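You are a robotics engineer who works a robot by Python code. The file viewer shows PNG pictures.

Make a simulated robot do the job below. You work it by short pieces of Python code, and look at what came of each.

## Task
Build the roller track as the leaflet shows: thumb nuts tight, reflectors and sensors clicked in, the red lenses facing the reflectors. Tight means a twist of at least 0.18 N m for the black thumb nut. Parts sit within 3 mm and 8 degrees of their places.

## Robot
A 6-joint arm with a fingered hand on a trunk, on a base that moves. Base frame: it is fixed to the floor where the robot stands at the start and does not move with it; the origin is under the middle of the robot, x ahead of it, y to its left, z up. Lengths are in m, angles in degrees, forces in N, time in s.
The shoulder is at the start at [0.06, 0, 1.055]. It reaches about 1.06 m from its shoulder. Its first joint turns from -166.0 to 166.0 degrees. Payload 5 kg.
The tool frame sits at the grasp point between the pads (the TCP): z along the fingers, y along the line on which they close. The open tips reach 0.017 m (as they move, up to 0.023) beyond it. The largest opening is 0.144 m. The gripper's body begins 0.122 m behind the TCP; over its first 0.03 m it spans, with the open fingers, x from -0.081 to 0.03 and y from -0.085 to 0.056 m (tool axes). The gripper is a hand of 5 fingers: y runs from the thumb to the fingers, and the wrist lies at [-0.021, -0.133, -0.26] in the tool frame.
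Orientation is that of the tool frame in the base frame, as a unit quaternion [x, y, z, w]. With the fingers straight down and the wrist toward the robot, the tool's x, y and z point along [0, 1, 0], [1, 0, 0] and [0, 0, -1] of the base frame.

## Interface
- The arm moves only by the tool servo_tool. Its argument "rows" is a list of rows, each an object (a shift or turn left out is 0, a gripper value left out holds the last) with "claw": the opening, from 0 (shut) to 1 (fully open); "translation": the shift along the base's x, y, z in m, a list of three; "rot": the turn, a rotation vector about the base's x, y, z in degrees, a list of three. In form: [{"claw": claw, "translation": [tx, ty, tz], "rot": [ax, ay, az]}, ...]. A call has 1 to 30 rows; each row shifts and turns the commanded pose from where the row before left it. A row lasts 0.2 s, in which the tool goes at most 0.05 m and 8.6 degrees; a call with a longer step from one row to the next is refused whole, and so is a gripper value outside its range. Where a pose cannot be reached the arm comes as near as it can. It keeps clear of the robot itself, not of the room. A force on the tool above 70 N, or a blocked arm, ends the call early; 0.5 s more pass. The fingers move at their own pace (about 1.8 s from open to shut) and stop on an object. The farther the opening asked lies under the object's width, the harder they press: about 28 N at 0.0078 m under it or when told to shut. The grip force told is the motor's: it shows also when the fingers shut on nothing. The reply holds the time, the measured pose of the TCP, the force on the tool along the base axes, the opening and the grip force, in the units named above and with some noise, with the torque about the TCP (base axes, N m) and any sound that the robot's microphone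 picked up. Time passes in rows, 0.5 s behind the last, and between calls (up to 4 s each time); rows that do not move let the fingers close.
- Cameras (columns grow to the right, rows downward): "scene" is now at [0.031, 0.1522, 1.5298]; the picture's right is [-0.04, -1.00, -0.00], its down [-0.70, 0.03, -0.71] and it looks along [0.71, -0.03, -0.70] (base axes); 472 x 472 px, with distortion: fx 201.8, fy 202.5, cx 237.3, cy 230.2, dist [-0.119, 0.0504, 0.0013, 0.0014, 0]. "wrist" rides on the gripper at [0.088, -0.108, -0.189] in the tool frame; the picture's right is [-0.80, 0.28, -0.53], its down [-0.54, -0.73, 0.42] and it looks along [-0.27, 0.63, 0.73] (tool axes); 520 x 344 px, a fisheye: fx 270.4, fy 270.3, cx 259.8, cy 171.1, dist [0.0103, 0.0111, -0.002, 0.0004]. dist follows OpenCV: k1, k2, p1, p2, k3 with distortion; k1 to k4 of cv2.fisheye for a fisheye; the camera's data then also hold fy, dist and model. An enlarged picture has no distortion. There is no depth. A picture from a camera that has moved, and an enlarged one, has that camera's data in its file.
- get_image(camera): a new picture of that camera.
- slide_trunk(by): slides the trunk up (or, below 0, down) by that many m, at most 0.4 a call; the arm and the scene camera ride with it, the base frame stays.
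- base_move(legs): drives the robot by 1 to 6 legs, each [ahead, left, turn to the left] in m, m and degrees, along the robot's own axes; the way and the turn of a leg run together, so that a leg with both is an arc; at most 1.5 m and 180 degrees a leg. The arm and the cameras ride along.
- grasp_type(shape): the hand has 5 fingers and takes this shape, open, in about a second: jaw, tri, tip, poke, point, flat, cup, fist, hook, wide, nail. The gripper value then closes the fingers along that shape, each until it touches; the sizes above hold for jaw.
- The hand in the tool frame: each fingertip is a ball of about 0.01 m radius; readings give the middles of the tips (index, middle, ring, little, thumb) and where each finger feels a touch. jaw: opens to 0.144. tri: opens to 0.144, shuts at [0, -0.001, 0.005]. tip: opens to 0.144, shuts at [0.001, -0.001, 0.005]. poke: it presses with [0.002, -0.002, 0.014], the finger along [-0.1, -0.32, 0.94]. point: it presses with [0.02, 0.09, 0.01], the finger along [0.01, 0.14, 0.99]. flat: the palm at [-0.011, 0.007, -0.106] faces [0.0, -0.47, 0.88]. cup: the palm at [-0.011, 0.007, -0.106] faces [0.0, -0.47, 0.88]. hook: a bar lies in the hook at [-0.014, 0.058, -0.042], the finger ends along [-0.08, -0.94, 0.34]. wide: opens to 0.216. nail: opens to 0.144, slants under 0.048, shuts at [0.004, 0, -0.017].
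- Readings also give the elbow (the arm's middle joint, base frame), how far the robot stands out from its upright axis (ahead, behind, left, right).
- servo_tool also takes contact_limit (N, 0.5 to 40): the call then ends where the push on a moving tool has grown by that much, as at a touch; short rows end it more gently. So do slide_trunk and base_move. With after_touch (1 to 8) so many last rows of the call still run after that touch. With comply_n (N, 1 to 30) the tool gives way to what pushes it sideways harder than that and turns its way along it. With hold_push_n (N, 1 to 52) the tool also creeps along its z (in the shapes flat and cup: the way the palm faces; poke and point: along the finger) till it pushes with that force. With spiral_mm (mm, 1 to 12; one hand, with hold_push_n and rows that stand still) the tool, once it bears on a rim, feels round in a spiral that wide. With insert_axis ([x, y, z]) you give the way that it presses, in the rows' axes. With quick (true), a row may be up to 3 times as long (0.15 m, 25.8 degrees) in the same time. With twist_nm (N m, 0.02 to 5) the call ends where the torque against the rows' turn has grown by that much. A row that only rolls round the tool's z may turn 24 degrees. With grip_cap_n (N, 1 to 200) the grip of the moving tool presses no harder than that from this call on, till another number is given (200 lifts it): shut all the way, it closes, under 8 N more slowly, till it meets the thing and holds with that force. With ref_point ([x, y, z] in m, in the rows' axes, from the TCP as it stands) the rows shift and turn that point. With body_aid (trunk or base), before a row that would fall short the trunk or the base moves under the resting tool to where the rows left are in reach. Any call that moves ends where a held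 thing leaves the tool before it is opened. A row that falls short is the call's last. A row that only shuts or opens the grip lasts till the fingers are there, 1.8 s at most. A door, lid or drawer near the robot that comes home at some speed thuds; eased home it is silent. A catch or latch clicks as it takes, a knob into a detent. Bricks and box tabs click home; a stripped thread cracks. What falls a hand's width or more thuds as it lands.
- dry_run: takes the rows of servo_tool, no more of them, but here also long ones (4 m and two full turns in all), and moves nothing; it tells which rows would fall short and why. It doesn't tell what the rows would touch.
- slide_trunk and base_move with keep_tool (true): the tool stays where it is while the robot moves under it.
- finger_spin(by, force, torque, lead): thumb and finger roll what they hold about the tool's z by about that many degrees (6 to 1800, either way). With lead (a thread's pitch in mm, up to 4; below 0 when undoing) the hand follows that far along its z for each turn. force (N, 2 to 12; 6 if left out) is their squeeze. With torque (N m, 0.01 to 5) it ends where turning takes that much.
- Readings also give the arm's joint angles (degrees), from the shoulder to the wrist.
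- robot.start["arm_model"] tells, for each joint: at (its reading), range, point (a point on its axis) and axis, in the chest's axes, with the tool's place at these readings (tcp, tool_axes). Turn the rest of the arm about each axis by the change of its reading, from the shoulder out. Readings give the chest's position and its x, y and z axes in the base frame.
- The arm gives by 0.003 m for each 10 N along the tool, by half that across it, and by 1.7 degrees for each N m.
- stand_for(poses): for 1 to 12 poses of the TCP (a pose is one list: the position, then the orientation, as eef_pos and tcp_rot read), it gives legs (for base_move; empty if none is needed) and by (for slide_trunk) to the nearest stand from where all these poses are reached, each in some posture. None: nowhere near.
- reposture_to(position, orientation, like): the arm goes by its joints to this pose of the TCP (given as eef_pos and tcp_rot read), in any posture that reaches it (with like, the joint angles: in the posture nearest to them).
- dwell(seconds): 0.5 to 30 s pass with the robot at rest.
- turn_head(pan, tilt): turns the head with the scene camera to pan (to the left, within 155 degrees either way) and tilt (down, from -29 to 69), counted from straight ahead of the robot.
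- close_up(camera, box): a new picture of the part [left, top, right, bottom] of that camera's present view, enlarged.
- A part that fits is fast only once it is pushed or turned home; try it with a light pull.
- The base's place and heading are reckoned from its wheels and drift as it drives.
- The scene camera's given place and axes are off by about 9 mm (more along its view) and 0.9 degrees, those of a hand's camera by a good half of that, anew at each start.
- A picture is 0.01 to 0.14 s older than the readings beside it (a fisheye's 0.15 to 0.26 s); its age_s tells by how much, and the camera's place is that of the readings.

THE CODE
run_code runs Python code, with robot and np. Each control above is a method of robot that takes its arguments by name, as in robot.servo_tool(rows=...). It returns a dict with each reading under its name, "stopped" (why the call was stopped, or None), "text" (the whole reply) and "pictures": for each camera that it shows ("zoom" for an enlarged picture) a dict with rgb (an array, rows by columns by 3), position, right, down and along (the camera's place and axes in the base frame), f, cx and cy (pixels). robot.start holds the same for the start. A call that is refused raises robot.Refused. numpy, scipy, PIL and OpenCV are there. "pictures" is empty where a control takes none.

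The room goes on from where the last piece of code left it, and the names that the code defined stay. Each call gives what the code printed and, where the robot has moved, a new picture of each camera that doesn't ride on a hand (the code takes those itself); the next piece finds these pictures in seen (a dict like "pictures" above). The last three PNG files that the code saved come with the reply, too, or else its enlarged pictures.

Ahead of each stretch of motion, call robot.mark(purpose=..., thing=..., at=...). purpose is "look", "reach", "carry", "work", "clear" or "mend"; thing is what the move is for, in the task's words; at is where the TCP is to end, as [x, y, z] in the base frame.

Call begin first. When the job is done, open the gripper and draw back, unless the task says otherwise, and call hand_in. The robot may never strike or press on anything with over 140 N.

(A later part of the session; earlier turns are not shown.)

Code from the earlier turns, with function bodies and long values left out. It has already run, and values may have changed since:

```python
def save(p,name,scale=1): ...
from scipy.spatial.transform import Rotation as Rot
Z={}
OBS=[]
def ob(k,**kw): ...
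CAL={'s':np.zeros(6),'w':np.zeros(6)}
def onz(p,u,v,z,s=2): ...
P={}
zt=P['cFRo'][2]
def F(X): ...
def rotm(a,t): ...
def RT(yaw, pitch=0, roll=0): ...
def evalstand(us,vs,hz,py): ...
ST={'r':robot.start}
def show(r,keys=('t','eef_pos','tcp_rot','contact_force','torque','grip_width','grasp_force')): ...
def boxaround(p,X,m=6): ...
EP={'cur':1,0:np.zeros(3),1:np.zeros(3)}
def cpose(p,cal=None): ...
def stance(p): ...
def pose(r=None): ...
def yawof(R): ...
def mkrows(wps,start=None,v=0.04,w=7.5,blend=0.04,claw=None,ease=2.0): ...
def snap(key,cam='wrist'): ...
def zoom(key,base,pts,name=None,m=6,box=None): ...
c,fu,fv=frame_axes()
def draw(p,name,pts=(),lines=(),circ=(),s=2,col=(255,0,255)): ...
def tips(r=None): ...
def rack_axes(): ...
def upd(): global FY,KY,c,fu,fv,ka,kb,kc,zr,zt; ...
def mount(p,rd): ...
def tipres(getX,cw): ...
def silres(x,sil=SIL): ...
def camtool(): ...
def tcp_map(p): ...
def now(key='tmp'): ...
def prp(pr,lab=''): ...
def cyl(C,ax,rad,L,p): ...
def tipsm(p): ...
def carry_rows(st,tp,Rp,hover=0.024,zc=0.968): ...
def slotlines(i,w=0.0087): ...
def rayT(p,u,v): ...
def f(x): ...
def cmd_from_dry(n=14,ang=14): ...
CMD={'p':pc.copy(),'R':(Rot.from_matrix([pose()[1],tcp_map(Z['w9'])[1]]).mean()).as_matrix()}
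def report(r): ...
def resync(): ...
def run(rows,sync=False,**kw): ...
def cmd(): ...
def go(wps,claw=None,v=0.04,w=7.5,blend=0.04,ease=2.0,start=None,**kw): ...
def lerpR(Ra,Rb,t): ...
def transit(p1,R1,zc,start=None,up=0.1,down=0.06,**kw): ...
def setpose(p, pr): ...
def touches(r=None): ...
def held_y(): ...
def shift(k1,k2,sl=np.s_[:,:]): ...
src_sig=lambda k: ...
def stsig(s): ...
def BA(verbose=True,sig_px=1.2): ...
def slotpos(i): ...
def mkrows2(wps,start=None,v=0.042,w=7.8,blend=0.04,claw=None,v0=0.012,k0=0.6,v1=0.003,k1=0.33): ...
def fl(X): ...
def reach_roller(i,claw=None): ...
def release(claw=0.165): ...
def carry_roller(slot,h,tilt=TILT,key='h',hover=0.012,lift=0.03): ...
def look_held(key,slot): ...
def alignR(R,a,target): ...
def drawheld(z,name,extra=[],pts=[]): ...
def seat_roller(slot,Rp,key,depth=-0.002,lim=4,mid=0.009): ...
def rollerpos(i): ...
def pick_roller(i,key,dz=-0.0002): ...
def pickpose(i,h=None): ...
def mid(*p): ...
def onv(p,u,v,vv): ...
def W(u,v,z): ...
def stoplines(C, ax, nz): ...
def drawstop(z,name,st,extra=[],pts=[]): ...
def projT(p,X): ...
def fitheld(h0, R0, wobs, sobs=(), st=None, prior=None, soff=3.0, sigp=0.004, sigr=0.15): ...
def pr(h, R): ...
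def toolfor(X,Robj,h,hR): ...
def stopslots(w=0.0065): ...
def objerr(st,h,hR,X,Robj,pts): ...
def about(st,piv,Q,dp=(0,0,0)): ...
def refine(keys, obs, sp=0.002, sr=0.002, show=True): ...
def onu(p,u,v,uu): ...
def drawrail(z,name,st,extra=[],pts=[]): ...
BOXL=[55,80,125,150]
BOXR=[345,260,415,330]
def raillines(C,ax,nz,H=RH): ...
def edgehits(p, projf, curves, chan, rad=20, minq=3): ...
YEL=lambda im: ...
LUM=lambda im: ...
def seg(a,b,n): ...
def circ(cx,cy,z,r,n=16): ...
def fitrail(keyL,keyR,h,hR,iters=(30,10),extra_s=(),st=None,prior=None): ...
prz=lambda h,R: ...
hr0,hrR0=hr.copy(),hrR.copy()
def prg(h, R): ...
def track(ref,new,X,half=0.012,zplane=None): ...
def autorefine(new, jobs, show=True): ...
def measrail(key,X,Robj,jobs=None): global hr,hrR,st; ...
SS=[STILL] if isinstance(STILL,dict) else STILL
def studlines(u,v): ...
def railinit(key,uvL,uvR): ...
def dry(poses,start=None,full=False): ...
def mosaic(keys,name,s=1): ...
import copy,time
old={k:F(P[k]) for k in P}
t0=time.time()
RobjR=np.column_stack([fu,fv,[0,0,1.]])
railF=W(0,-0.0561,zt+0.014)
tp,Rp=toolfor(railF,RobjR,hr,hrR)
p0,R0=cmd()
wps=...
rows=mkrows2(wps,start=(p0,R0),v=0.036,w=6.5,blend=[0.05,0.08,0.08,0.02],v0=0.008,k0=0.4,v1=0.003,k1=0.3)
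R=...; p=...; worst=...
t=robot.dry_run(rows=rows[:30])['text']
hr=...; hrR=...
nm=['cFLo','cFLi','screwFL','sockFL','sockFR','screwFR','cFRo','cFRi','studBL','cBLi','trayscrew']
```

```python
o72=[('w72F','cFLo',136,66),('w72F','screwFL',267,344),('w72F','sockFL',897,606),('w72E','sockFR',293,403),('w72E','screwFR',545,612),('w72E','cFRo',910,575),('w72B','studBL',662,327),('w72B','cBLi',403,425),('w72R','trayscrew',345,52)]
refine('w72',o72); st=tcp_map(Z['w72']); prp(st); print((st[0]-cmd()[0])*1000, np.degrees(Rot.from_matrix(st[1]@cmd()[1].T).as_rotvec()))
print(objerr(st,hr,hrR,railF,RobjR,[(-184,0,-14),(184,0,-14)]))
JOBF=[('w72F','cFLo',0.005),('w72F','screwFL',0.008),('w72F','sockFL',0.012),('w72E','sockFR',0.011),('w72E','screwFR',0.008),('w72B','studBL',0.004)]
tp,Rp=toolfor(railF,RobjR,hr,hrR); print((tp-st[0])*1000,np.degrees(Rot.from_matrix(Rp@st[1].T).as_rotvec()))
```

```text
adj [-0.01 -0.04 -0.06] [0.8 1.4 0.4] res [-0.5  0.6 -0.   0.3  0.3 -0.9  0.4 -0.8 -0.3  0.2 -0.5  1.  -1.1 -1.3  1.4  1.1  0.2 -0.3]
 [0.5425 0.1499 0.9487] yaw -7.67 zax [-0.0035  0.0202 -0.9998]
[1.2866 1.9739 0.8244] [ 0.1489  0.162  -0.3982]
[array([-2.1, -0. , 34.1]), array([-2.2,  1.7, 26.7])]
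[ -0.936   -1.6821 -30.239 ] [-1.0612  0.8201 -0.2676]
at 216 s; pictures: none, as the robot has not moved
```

```python
def railgoal(X,Robj,zl,zr):
    Q=rotm(Robj[:,1],np.arctan2(zl-zr,368.0)); Ro=Q@Robj
    return toolfor(X+np.array([0,0,(zl+zr)/2000])+Robj[:,0]*0.014*np.sin(np.arctan2(zl-zr,368.0)),Ro,hr,hrR)
def step_to(tp,Rp,gain=0.8,n=3,gr=0.9,**kw):
    d=tp-st[0]; d[:2]*=gain; rv=np.degrees(Rot.from_matrix(Rp@st[1].T).as_rotvec())*gr; print('step',np.round(d*1000,1),np.round(rv,2))
    w=np.array({1:[1],2:[.6,.4],3:[.45,.35,.2],4:[.35,.3,.22,.13]}[n])
    return run([{'translation':fl(d*a),'rot':fl(rv*a)} for a in w]+SS,**kw)
def measrail(key,X,Robj,jobs,init=None):
    global st,hr,hrR
    snap(key); zoom(key+'L',key,None,box=BOXL2); zoom(key+'R',key,None,box=BOXR2)
    st=autorefine(key,jobs); best=None
    import io,contextlib
    for ang in (0,0.7,-0.7,1.4,-1.4,2.1,-2.1,2.8,-2.8):
        buf=io.StringIO()
        try:
            with contextlib.redirect_stdout(buf): h,R=fitrail(key+'L',key+'R',hr,Rot.from_rotvec(np.radians([0,ang,0])).as_matrix()@hrR,iters=(24,12,8),prior=None)
        except Exception as e: continue
        w=buf.getvalue().split(); n,rms=int(w[1]),float(w[3]); sc=n-20*rms
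        if best is None or sc>best[0]: best=(sc,n,rms,h,R)
        if n>=60 and rms<0.6: break
    hr,hrR=best[3:]; print('fit',best[1:3],hr,np.degrees(Rot.from_matrix(hrR@hrR0.T).as_rotvec()))
    e=objerr(st,hr,hrR,X,Robj,[(-184,0,-14),(184,0,-14)]); print(e); return e
BOXL2=[42,82,112,152]; BOXR2=[325,255,395,325]
tp,Rp=railgoal(railF,RobjR,27.5,22.0); print(objerr((tp,Rp),hr,hrR,railF,RobjR,[(-184,0,-14),(184,0,-14)]))
r=step_to(tp,Rp)
e=measrail('w73',railF,RobjR,JOBF)
drawrail(Z['w73L'],'a.png',st,extra=studlines(-184,-56.1)); drawrail(Z['w73R'],'b.png',st,extra=studlines(184,-56.1));
```

```text
[array([ 0. , -0. , 27.5]), array([-0.,  0., 22.])]
step [-0.8 -1.6 -5.6] [-0.19  0.64 -0.24]
t 216.5 p [0.5396 0.1475 0.9417] yaw -7.5 err [-0.8  1.2 -0.5] [ 0.05  0.24 -0.02] F [1.3, 1.0, -1.1] T [0.01, -0.02, -0.01] w 0.0112 g 16.0 ['touch: [[0.0123, 0.0056, 0.0048], [-0.0132, 0.0055, 0.0048], -, -, [-0.0016, -0.01, 0.004]]']
adj [-0.04 -0.   -0.01] [ 0.8 -1.2  1.7] res [-0.4  1.  -0.5 -0.6 -0.1 -0.4  0.2  0.1  0.1 -0.2  0.8  0.2]
fit (66, 0.29) [ 0.0095 -0.0022  0.004 ] [ 0.0875  0.2511 -0.0333]
[array([ 0.4, -0.2, 26.9]), array([ 0.4, -0.2, 20.6])]
at 217 s; pictures: scene, a.png, b.png
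```

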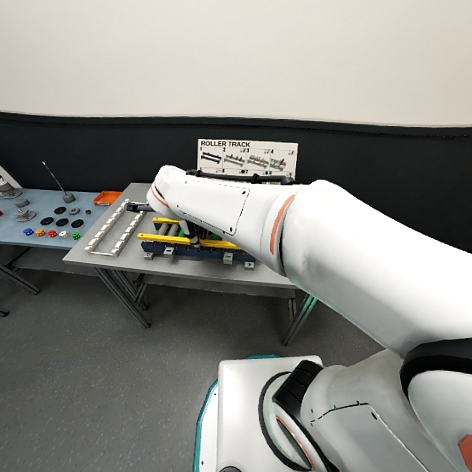

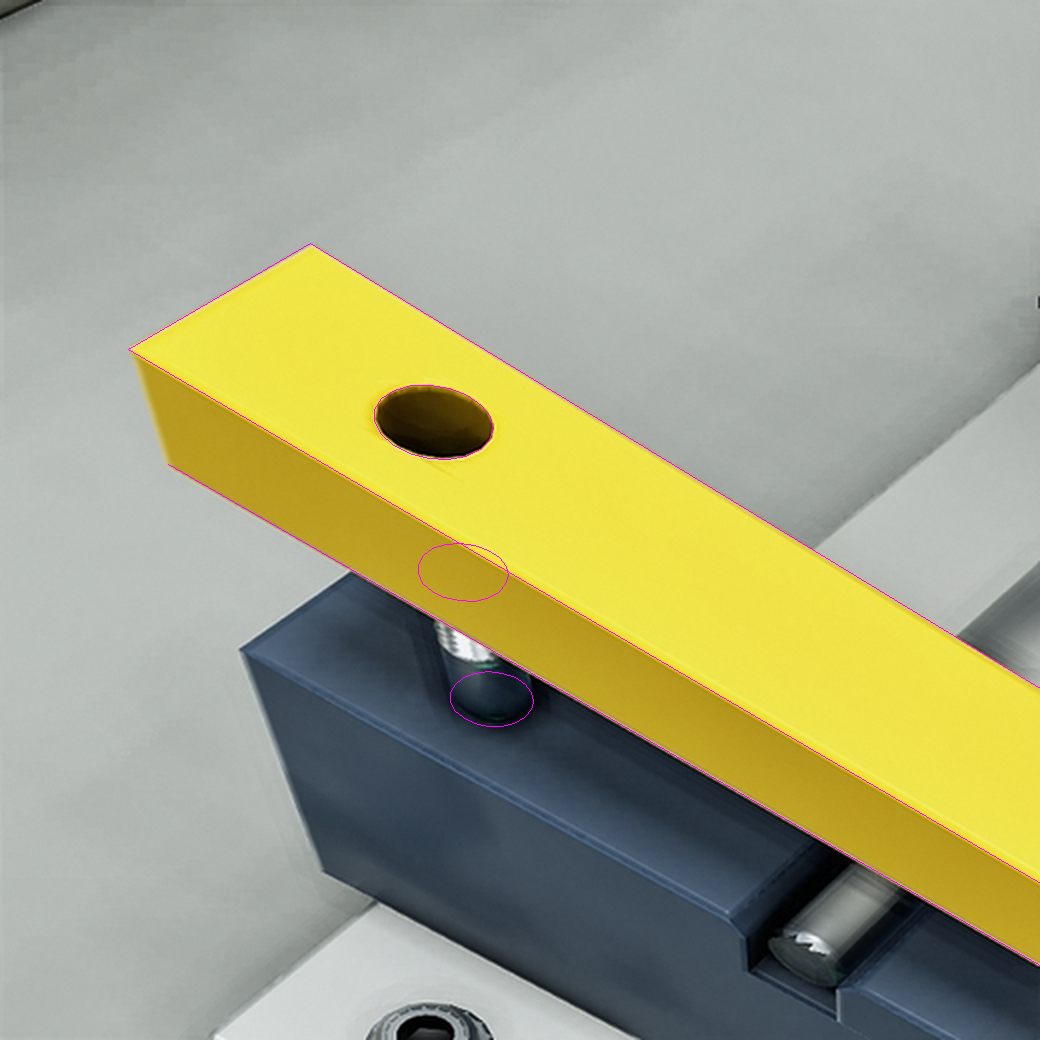

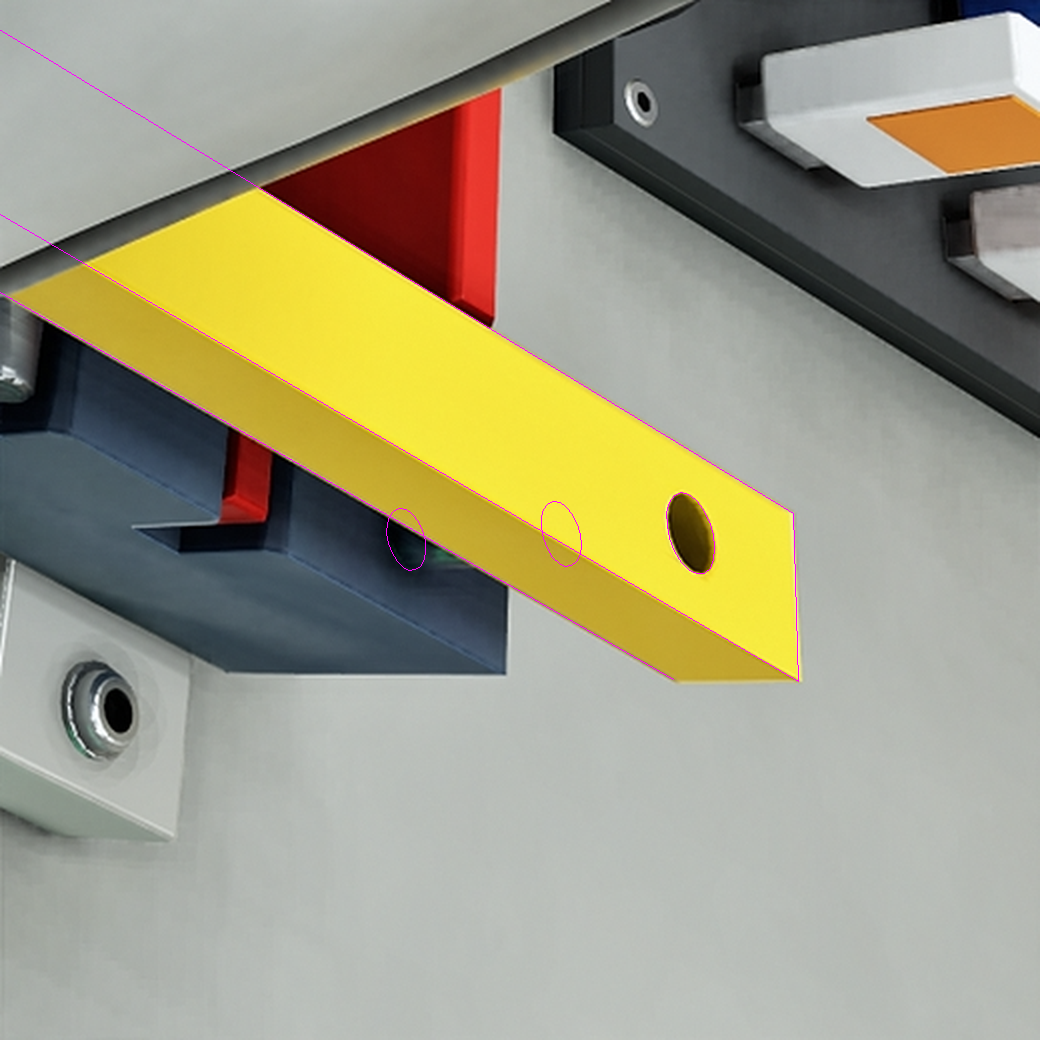

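```python
rows=[{'translation':[0,0,-0.002]}]+[{'translation':[0,0,-0.0027]}]*3
r=run(rows+SS,contact_limit=4)
e=measrail('w74',railF,RobjR,JOBF)
drawrail(Z['w74L'],'a.png',st,extra=studlines(-184,-56.1)); drawrail(Z['w74R'],'b.png',st,extra=studlines(184,-56.1));
```

```text
t 217.8 p [0.5399 0.1483 0.9312] yaw -7.7 err [-0.5  2.  -0.9] [ 0.04  0.08 -0.18] F [-0.1, -0.1, -1.2] T [-0.01, 0.02, 0.02] w 0.0112 g 15.6 ['touch: [[0.0126, 0.0063, 0.0048], [-0.0128, 0.0054, 0.0047], -, -, [-0.0013, -0.0099, 0.0045]]']
adj [ 0.03  0.01 -0.1 ] [ 0.9 -0.8  0.8] res [-0.3  0.6 -0.6  0.   0.2 -0.7 -0.1  0.2 -0.  -0.   0.9  0.2]
fit (66, 0.29) [ 0.0095 -0.0022  0.004 ] [ 0.0702  0.2154 -0.0231]
[array([ 0.4,  0.5, 17.7]), array([ 0.4,  0.1, 12. ])]
at 218 s; pictures: scene, a.png, b.png
```

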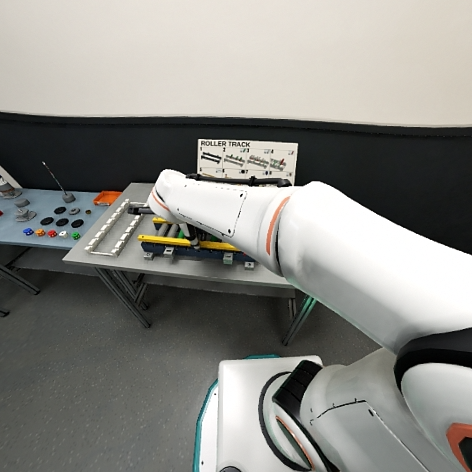

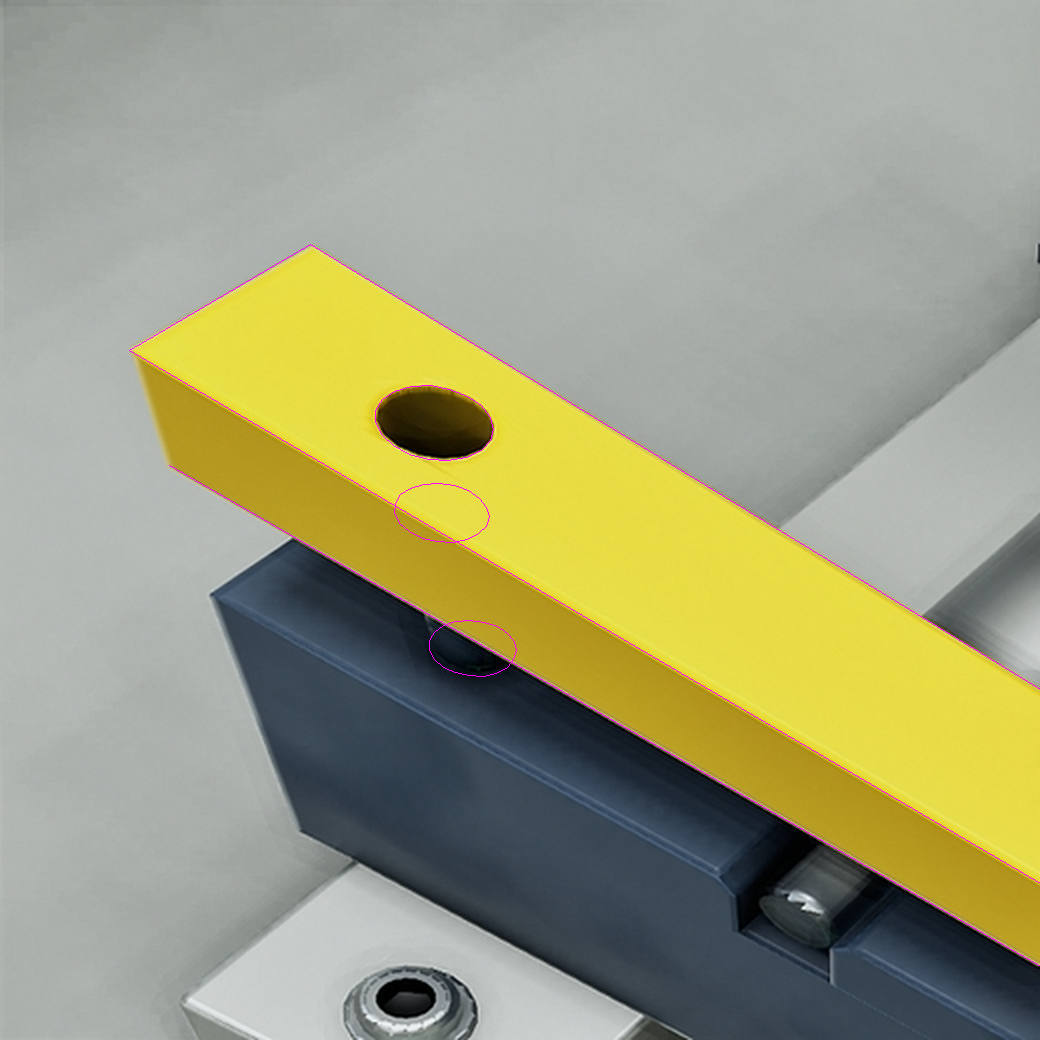

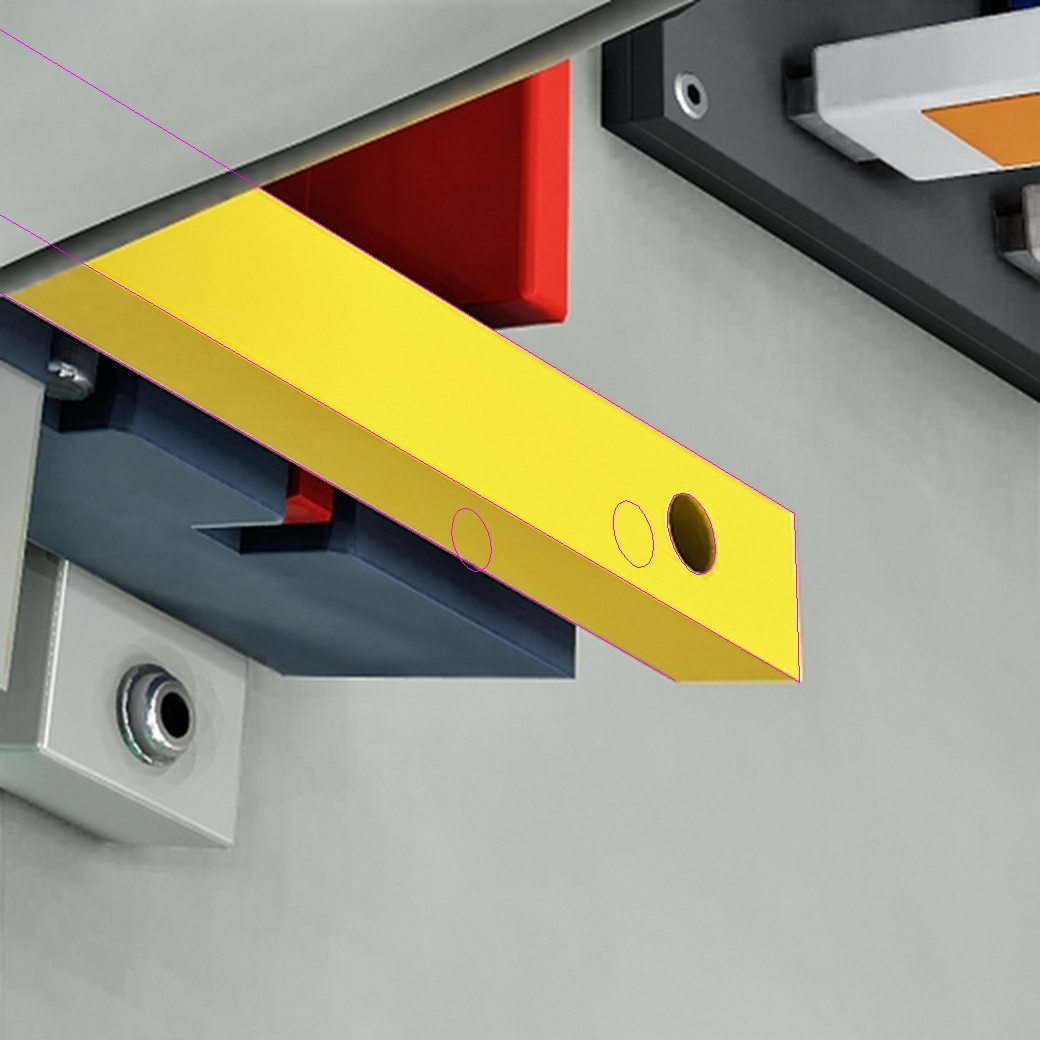

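```python
rv=-0.88*fv
rows=[{'translation':fl(np.array([0,0,-0.003])-0.0001*fv),'rot':fl(rv/3)}]*3+[{'translation':[0,0,-0.0025]},{'translation':[0,0,-0.0018]},{'translation':[0,0,-0.0015]}]
r=run(rows+SS,contact_limit=4)
e=measrail('w75',railF,RobjR,JOBF)
drawrail(Z['w75L'],'a.png',st,extra=studlines(-184,-56.1)); drawrail(Z['w75R'],'b.png',st,extra=studlines(184,-56.1));
```

```text
t 219.7 p [0.5414 0.1477 0.9209] yaw -7.5 err [1.6 0.1 0.5] [ 0.28  0.16 -0.02] F [-0.8, 0.5, -0.1] T [0.03, -0.01, -0.01] w 0.0114 g 15.7 ['touch: [[0.0117, 0.0067, 0.0056], [-0.0136, 0.0061, 0.0044], -, -, [-0.0013, -0.0094, 0.0043]]', "stopped in row 7: the force on the tool changed by as much as was asked; the commanded pose now lies on the row's line, as far along as the tool got"]
lost cFLo (array([631.8971, 596.2422]), np.float32(0.6899622))
adj [ 0.1   0.03 -0.07] [0.9 0.7 0.6] res [-0.9  0.1  0.7 -0.9 -0.2  1.  -0.1 -0.5  0.2  0.4]
fit (63, 0.74) [ 0.0095 -0.0023  0.0039] [-0.3234 -0.0465  0.1038]
[array([-0.1,  0.4,  2.8]), array([-0.1, -0.5,  3.3])]
at 220 s; pictures: scene, a.png, b.png
```

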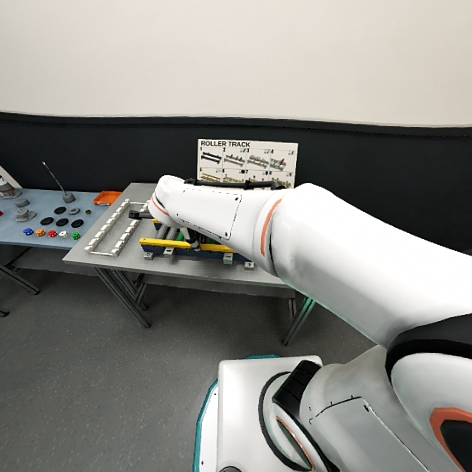

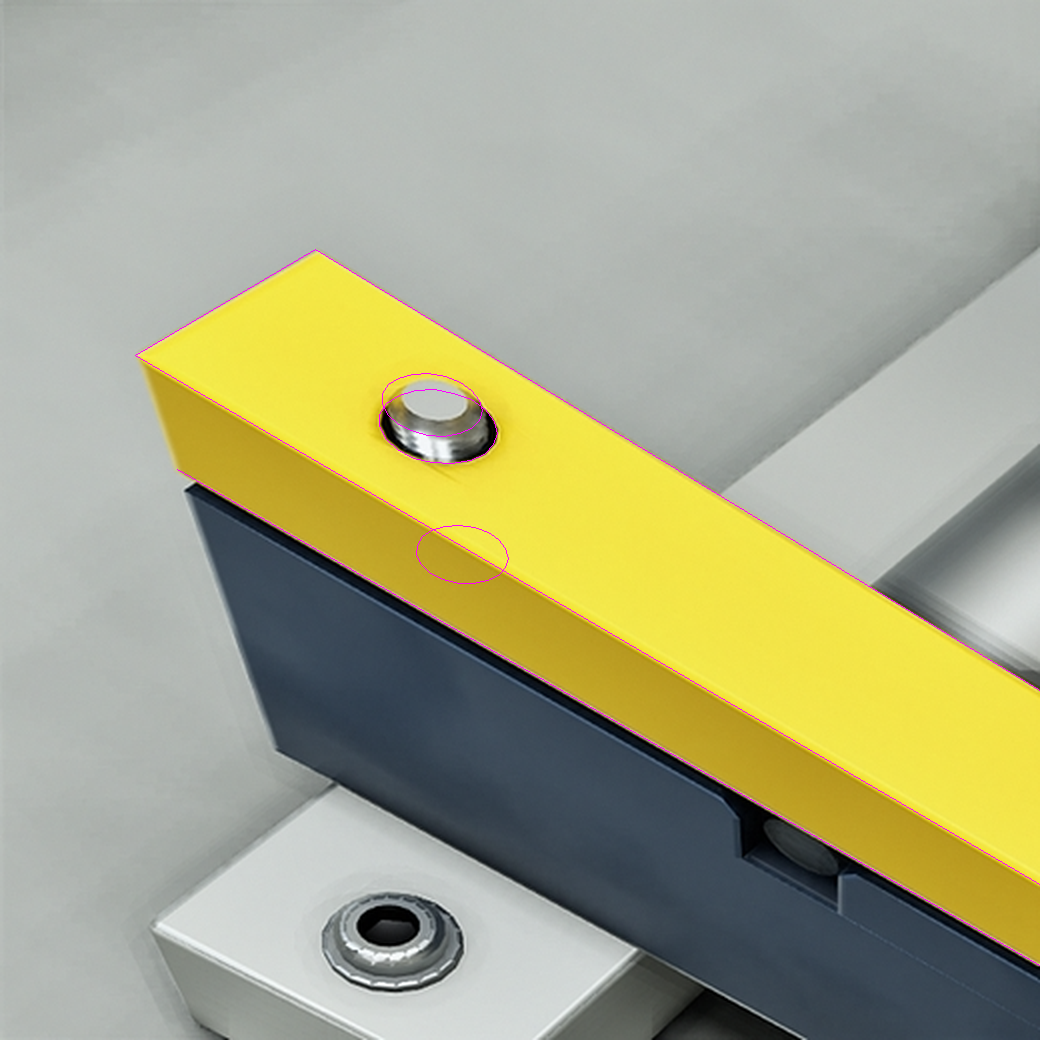

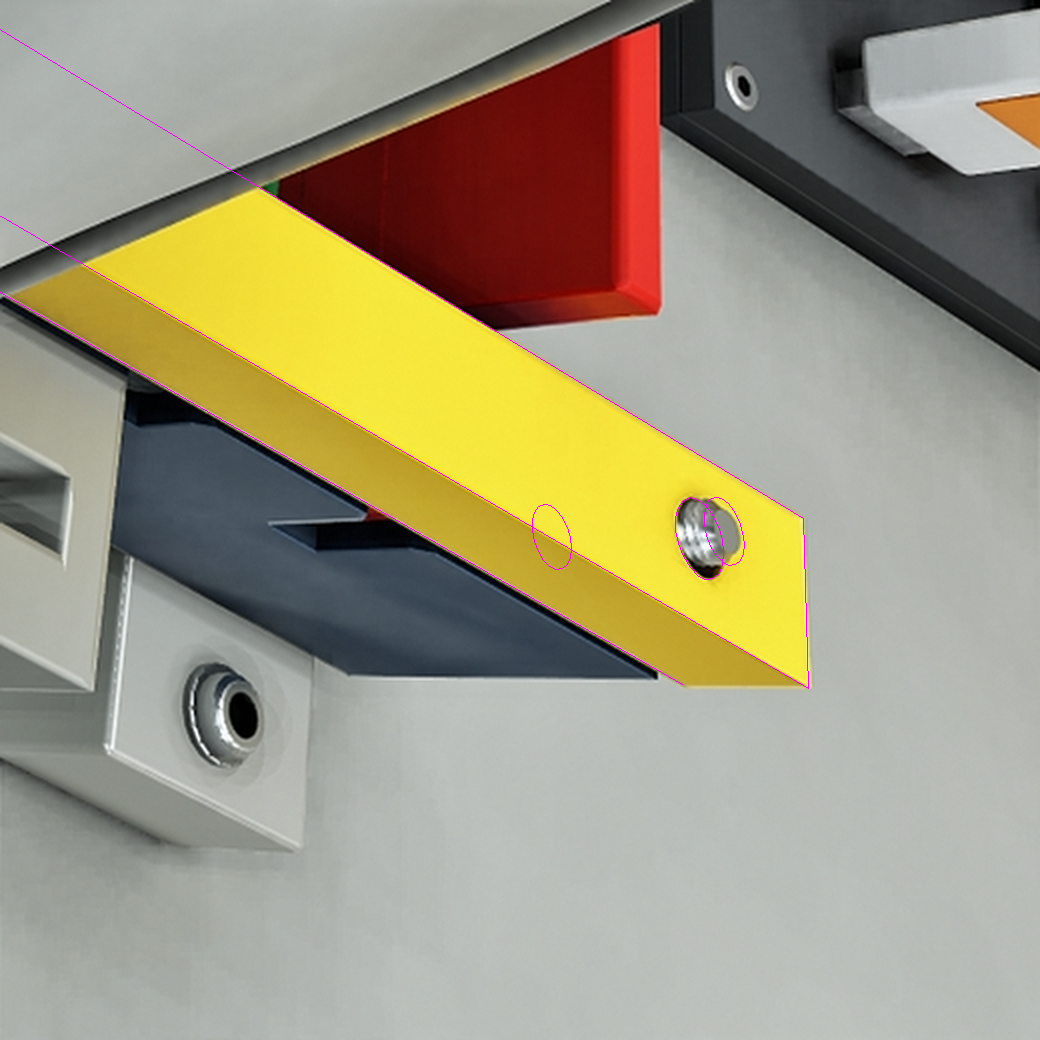

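```python
THING='yellow rail'
release(0.19)
snap('w76'); zoom('w76L','w76',None,box=BOXL2); zoom('w76R','w76',None,box=BOXR2)
st=autorefine('w76',JOBF)
hr,hrR=fitrail('w76L','w76R',st[1].T@(railF-st[0]),st[1].T@RobjR,iters=(20,10,6),prior=None)
print(objerr(st,hr,hrR,railF,RobjR,[(-184,0,-14),(184,0,-14)]))
save(Z['w76L'],'a.png',2); save(Z['w76R'],'b.png',2)
```

```text
t 221.4 p [0.5398 0.1476 0.9215] yaw -7.5 err [ 0.  -0.   1.1] [ 0.34 -0.08 -0.02] F [0.2, 0.8, 2.7] T [0.0, -0.08, 0.04] w 0.0292 g 0.1 ['mean force: [-0.59, 0.88, 1.09]', 'touch: [[0.0075, 0.029, 0.0167], [-0.0067, 0.0192, 0.0158], -, -, -]']
lost cFLo (array([617.6306, 596.9962]), np.float32(0.7077037))
adj [ 0.17  0.08 -0.06] [ 1.5  0.2 -0.3] res [-1.8  0.1  1.  -0.8 -0.1  0.5 -0.3 -0.4  0.8  0.8]
n 62 rms 0.53 max 2.1 sd [0.331  0.0938 0.1678] [0.307  0.1215 0.0652]
[array([-0., -0., -0.]), array([-0. , -0.4,  0.2])]
at 221 s; pictures: scene, a.png, b.png
```

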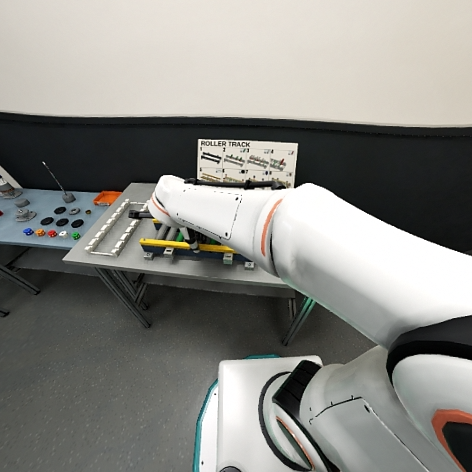

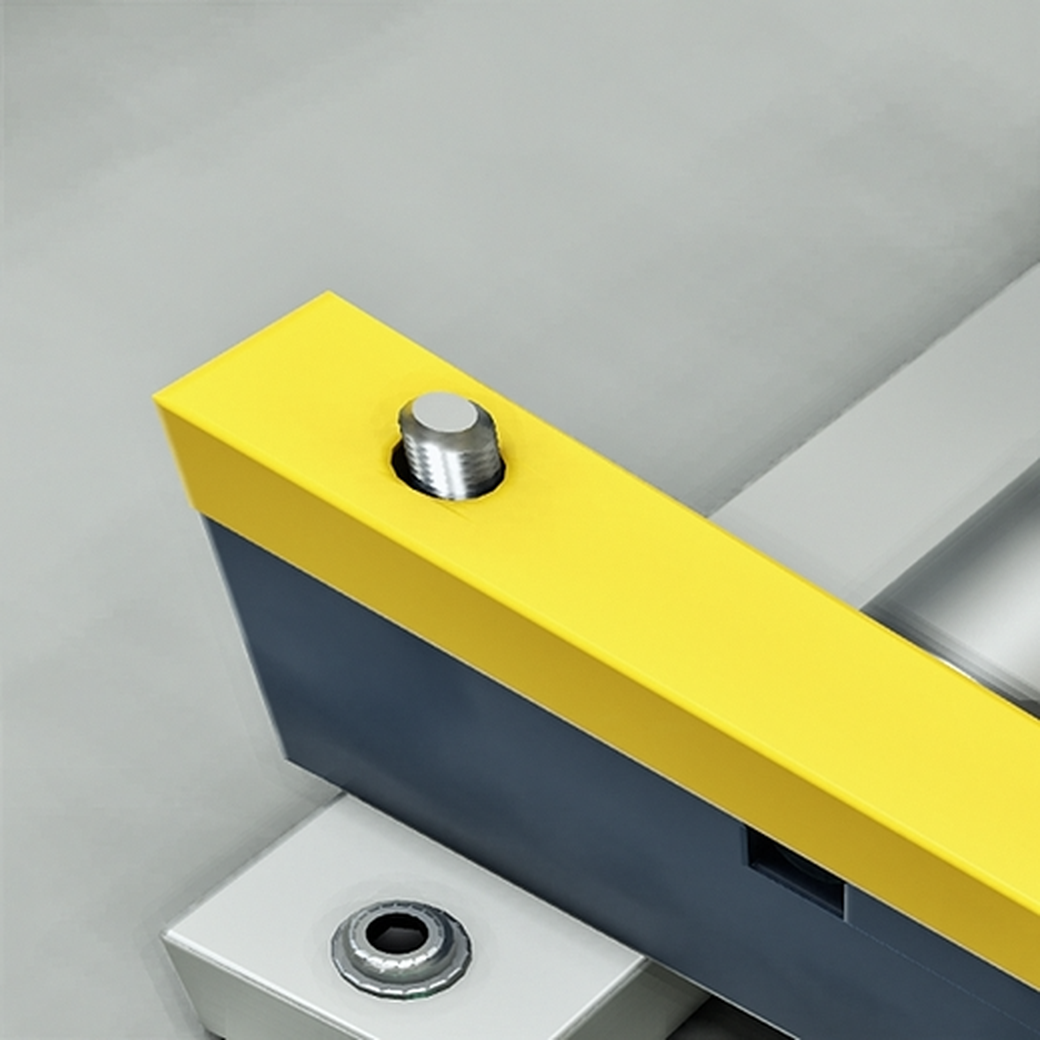

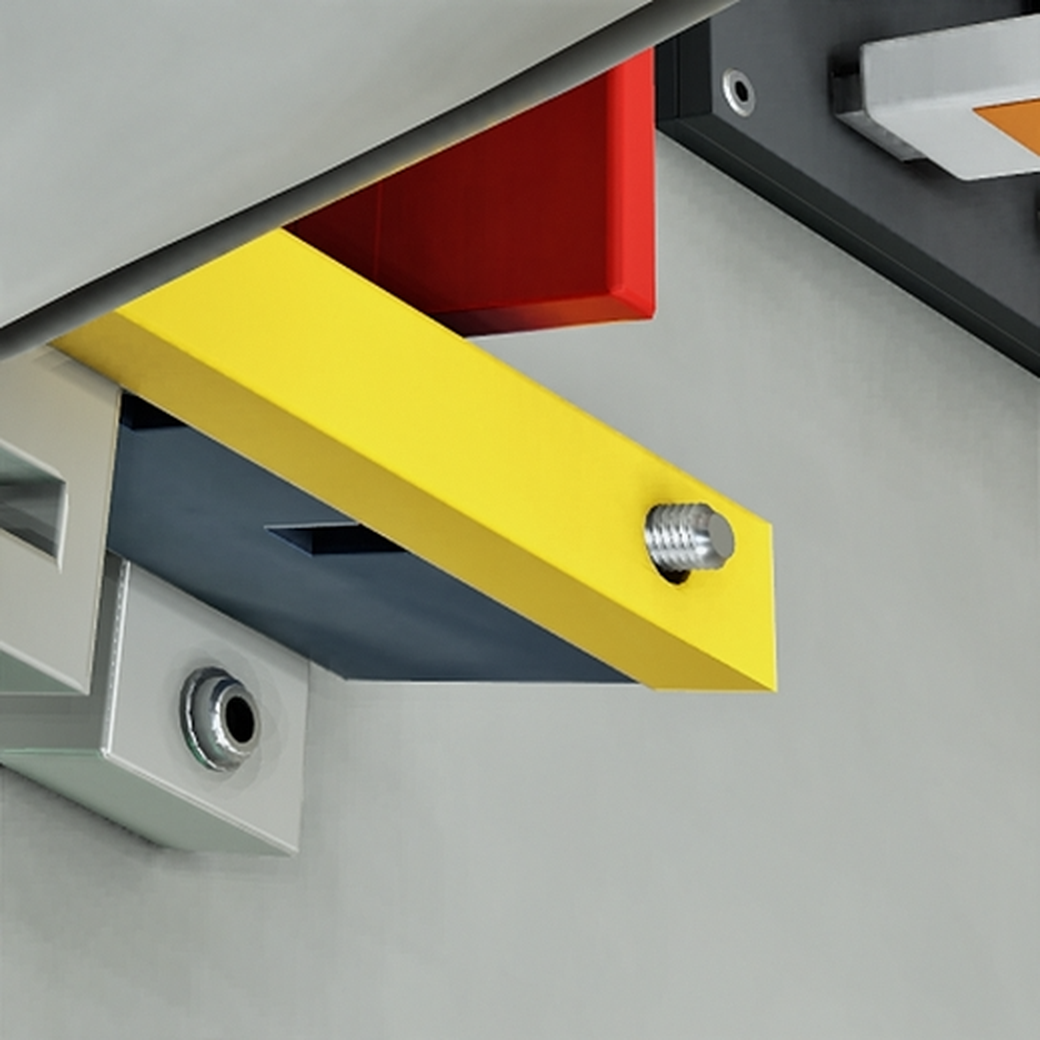

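```python
p0,R0=cmd()
RF=RT(FY)
A=P['nutA'].copy()
robot.mark(purpose='clear',thing='yellow rail',at=fl(W(0.04,-0.035,0.985)))
r=run(mkrows2([(p0+[0,0,0.04],R0),(W(0.04,-0.035,0.985),RF)],blend=0.02,v1=0.012,k1=0.6))
robot.mark(purpose='reach',thing='black thumb nut',at=fl(A))
r=robot.grasp_type(shape='nail'); ST['r']=r; print(r['text'])
rows=mkrows2([(W(0.20,0.07,0.985),RF),(np.r_[A[:2],0.95],RF),(np.r_[A[:2],0.885],RF)],blend=[0.06,0.03],claw=0.27); print(len(rows))
print(robot.dry_run(rows=rows)['text'])
```

```text
t 222.8 p [0.5562 0.1166 0.9857] yaw -7.5 err [0.1 1.5 0.7] [ 0.4  -0.11  0.15] F [0.7, 1.0, -0.7] T [-0.02, -0.01, 0.01] w 0.0279 g 0.1 []
t: 223.7
eef_pos: [0.5558, 0.1166, 0.9855]
tcp_rot: [0.752, 0.659, 0.002, -0.002]
contact_force: [-0.4, 0.5, -0.1]
torque: [0.0, -0.02, -0.04]
grip_width: 0.1304
grasp_force: 0.1
shape: nail
fingertips: [[0.0007, 0.0807, 0.0042], [-0.0134, -0.0052, -0.0658], [-0.0346, -0.0097, -0.0793], [-0.0514, -0.0105, -0.0877], [0.0006, -0.08, 0.0031]]
joint angles: [-34.5, -11.9, 0.0, 114.7, -47.3, 61.1, 40.2]
elbow: [0.0864, -0.1269, 1.3004]
trunk travel left (down, up): [-0.354, 0.236]
robot x, y, heading: [0.0568, -0.1064, 0.7]
stands out: [0.598, 0.319, 0.338, 0.319]
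chest position: [0.0553, -0.1066, 0.9442]
chest axes: [[0.9999, 0.0115, -0.0004], [-0.0115, 0.9999, -0.0008], [0.0004, 0.0008, 1.0]]
head pan, tilt: [-2.1, 44.7]
14
every row is in reach
fingertips at the last pose, as now bent (base frame): [[0.733, -0.115, 0.881], [0.645, -0.115, 0.951], [0.638, -0.138, 0.964], [0.635, -0.154, 0.973], [0.57, -0.093, 0.882]]
at 224 s; pictures: scene
```

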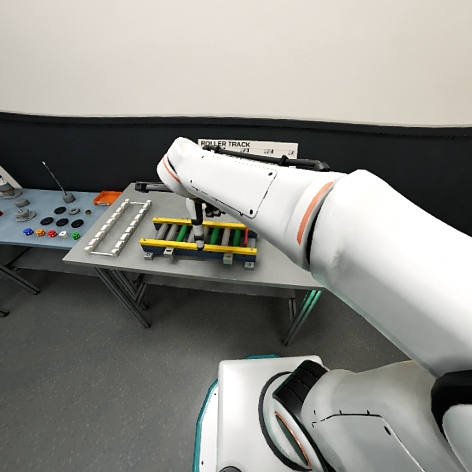

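```python
r=run(rows+SS); print(r['fingertips'])
snap('w77'); st=tcp_map(Z['w77']); draw(Z['w77'],'a.png',pts=['nutA','studBR','cBRo','trayscrew']); zoom('w77G','w77',None,box=[215,175,315,275]); draw(Z['w77G'],'b.png',pts=['nutA'])
snap('s77','scene'); zoom('s77z','s77',['nutA'],m=30,name='c.png');
```

```text
t 227.1 p [ 0.6522 -0.105   0.8859] yaw -7.5 err [-0.2 -1.   0.9] [ 0.49 -0.03  0.15] F [-1.0, 0.1, -0.1] T [0.03, 0.0, 0.0] w 0.0387 g 0.1 []
[[0.0019, 0.03, -0.0162], [-0.0114, -0.0048, -0.0674], [-0.0346, -0.0097, -0.0793], [-0.0513, -0.0109, -0.0874], [0.0024, -0.0301, -0.0175]]
at 227 s; pictures: scene, a.png, b.png, c.png
```

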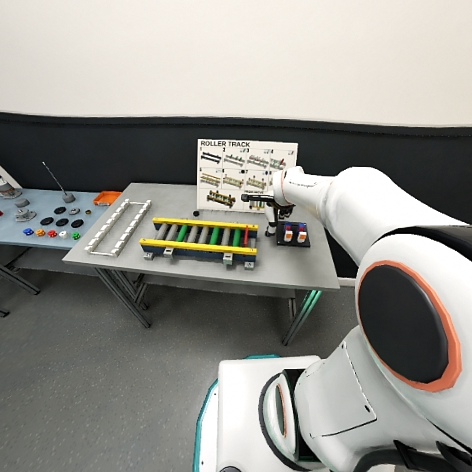

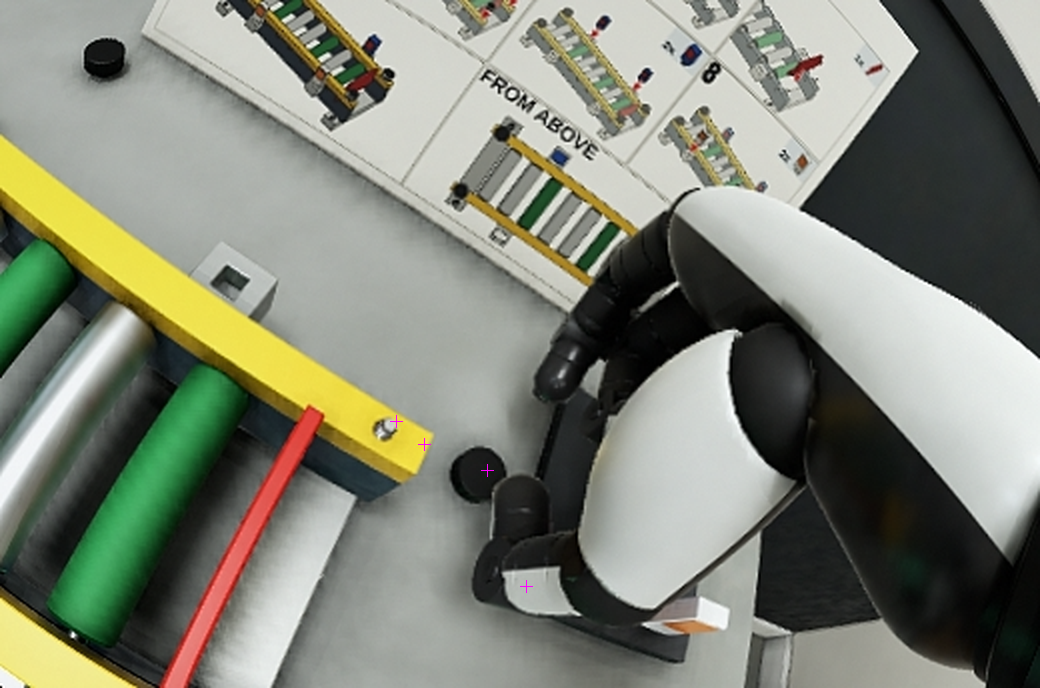

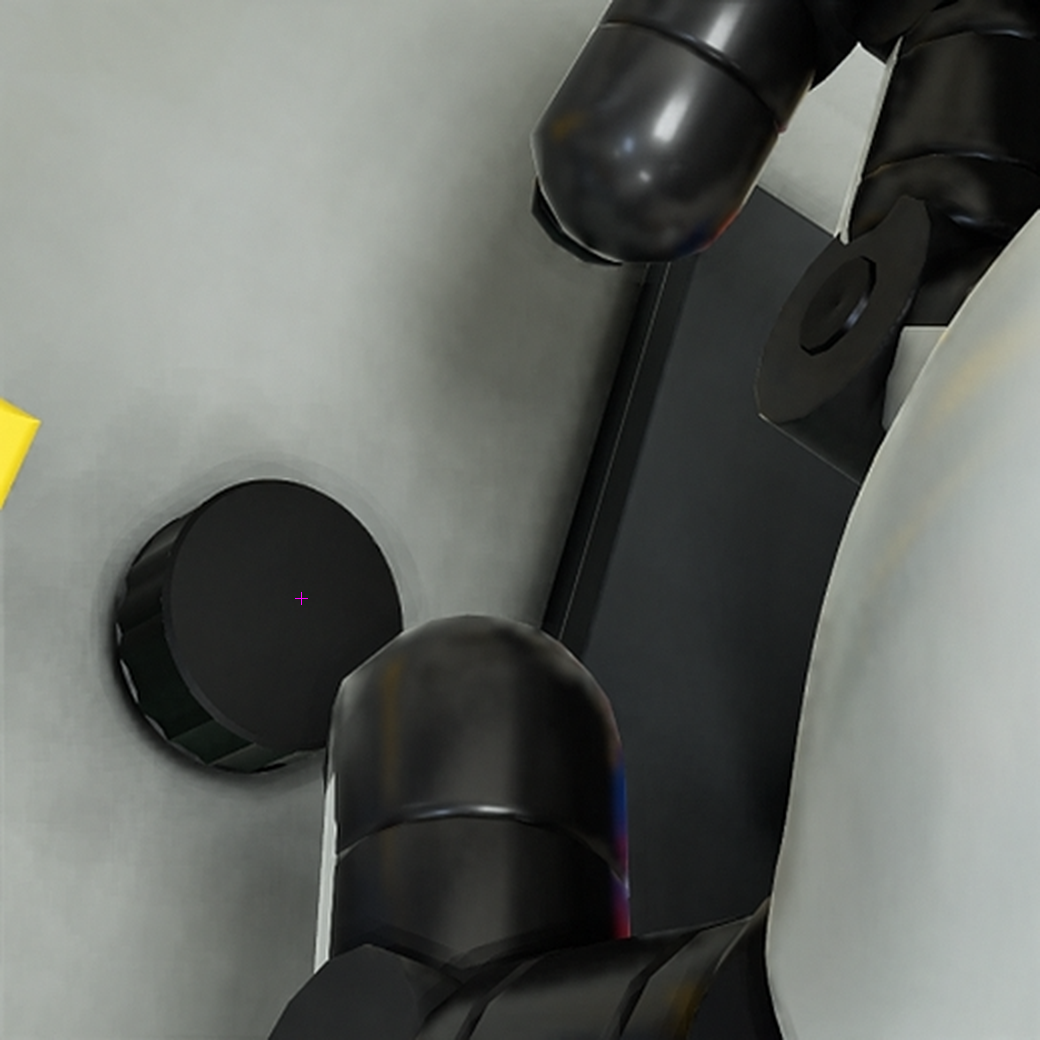

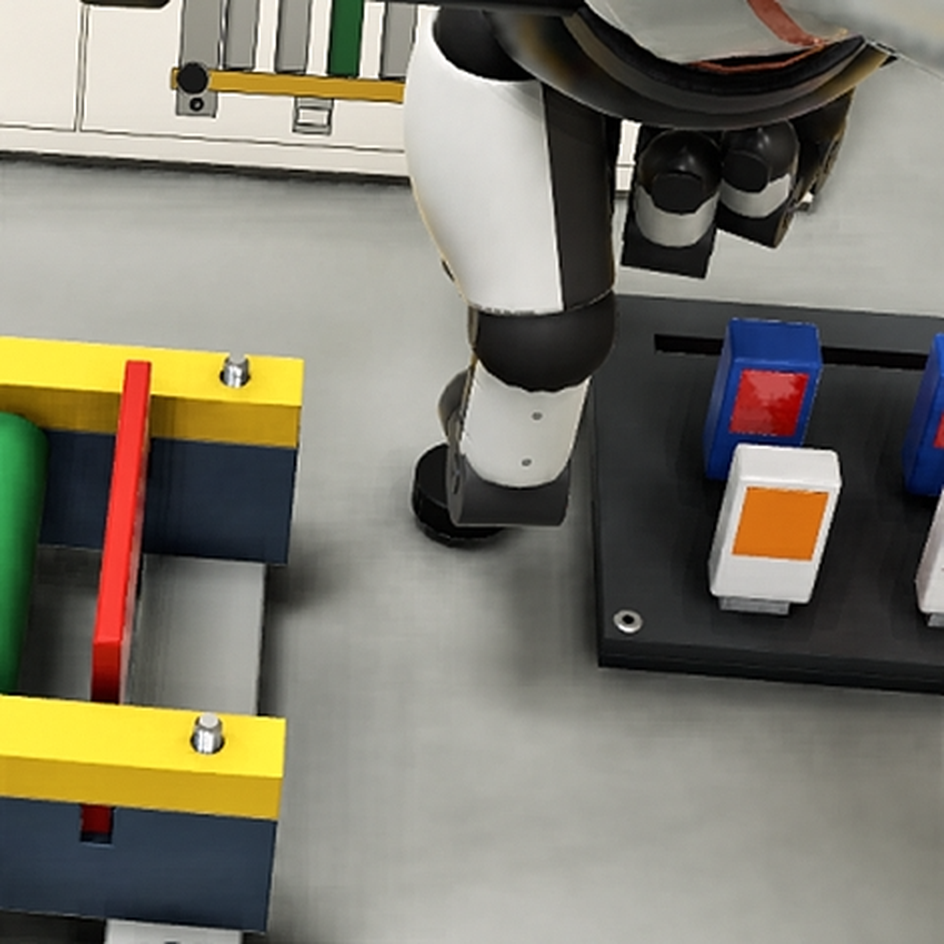

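```python
def enh(key,g=0.5):
    p=dict(Z[key]); p['rgb']=(np.clip((np.asarray(p['rgb'])/255.)*1.6,0,1)**g*255).astype('uint8'); return p
zoom('w77N','w77',None,box=[215,212,265,262]); zoom('w77S','w77',None,box=[90,110,230,250]); zoom('w77B','w77',None,box=[28,5,78,55])
save(enh('w77N'),'a.png',2); draw(Z['w77S'],'b.png',pts=['studBR','sockBR','cBRi']); save(enh('w77B',0.7),'c.png',2)
```

```text
at 227 s; pictures: a.png, b.png, c.png
```

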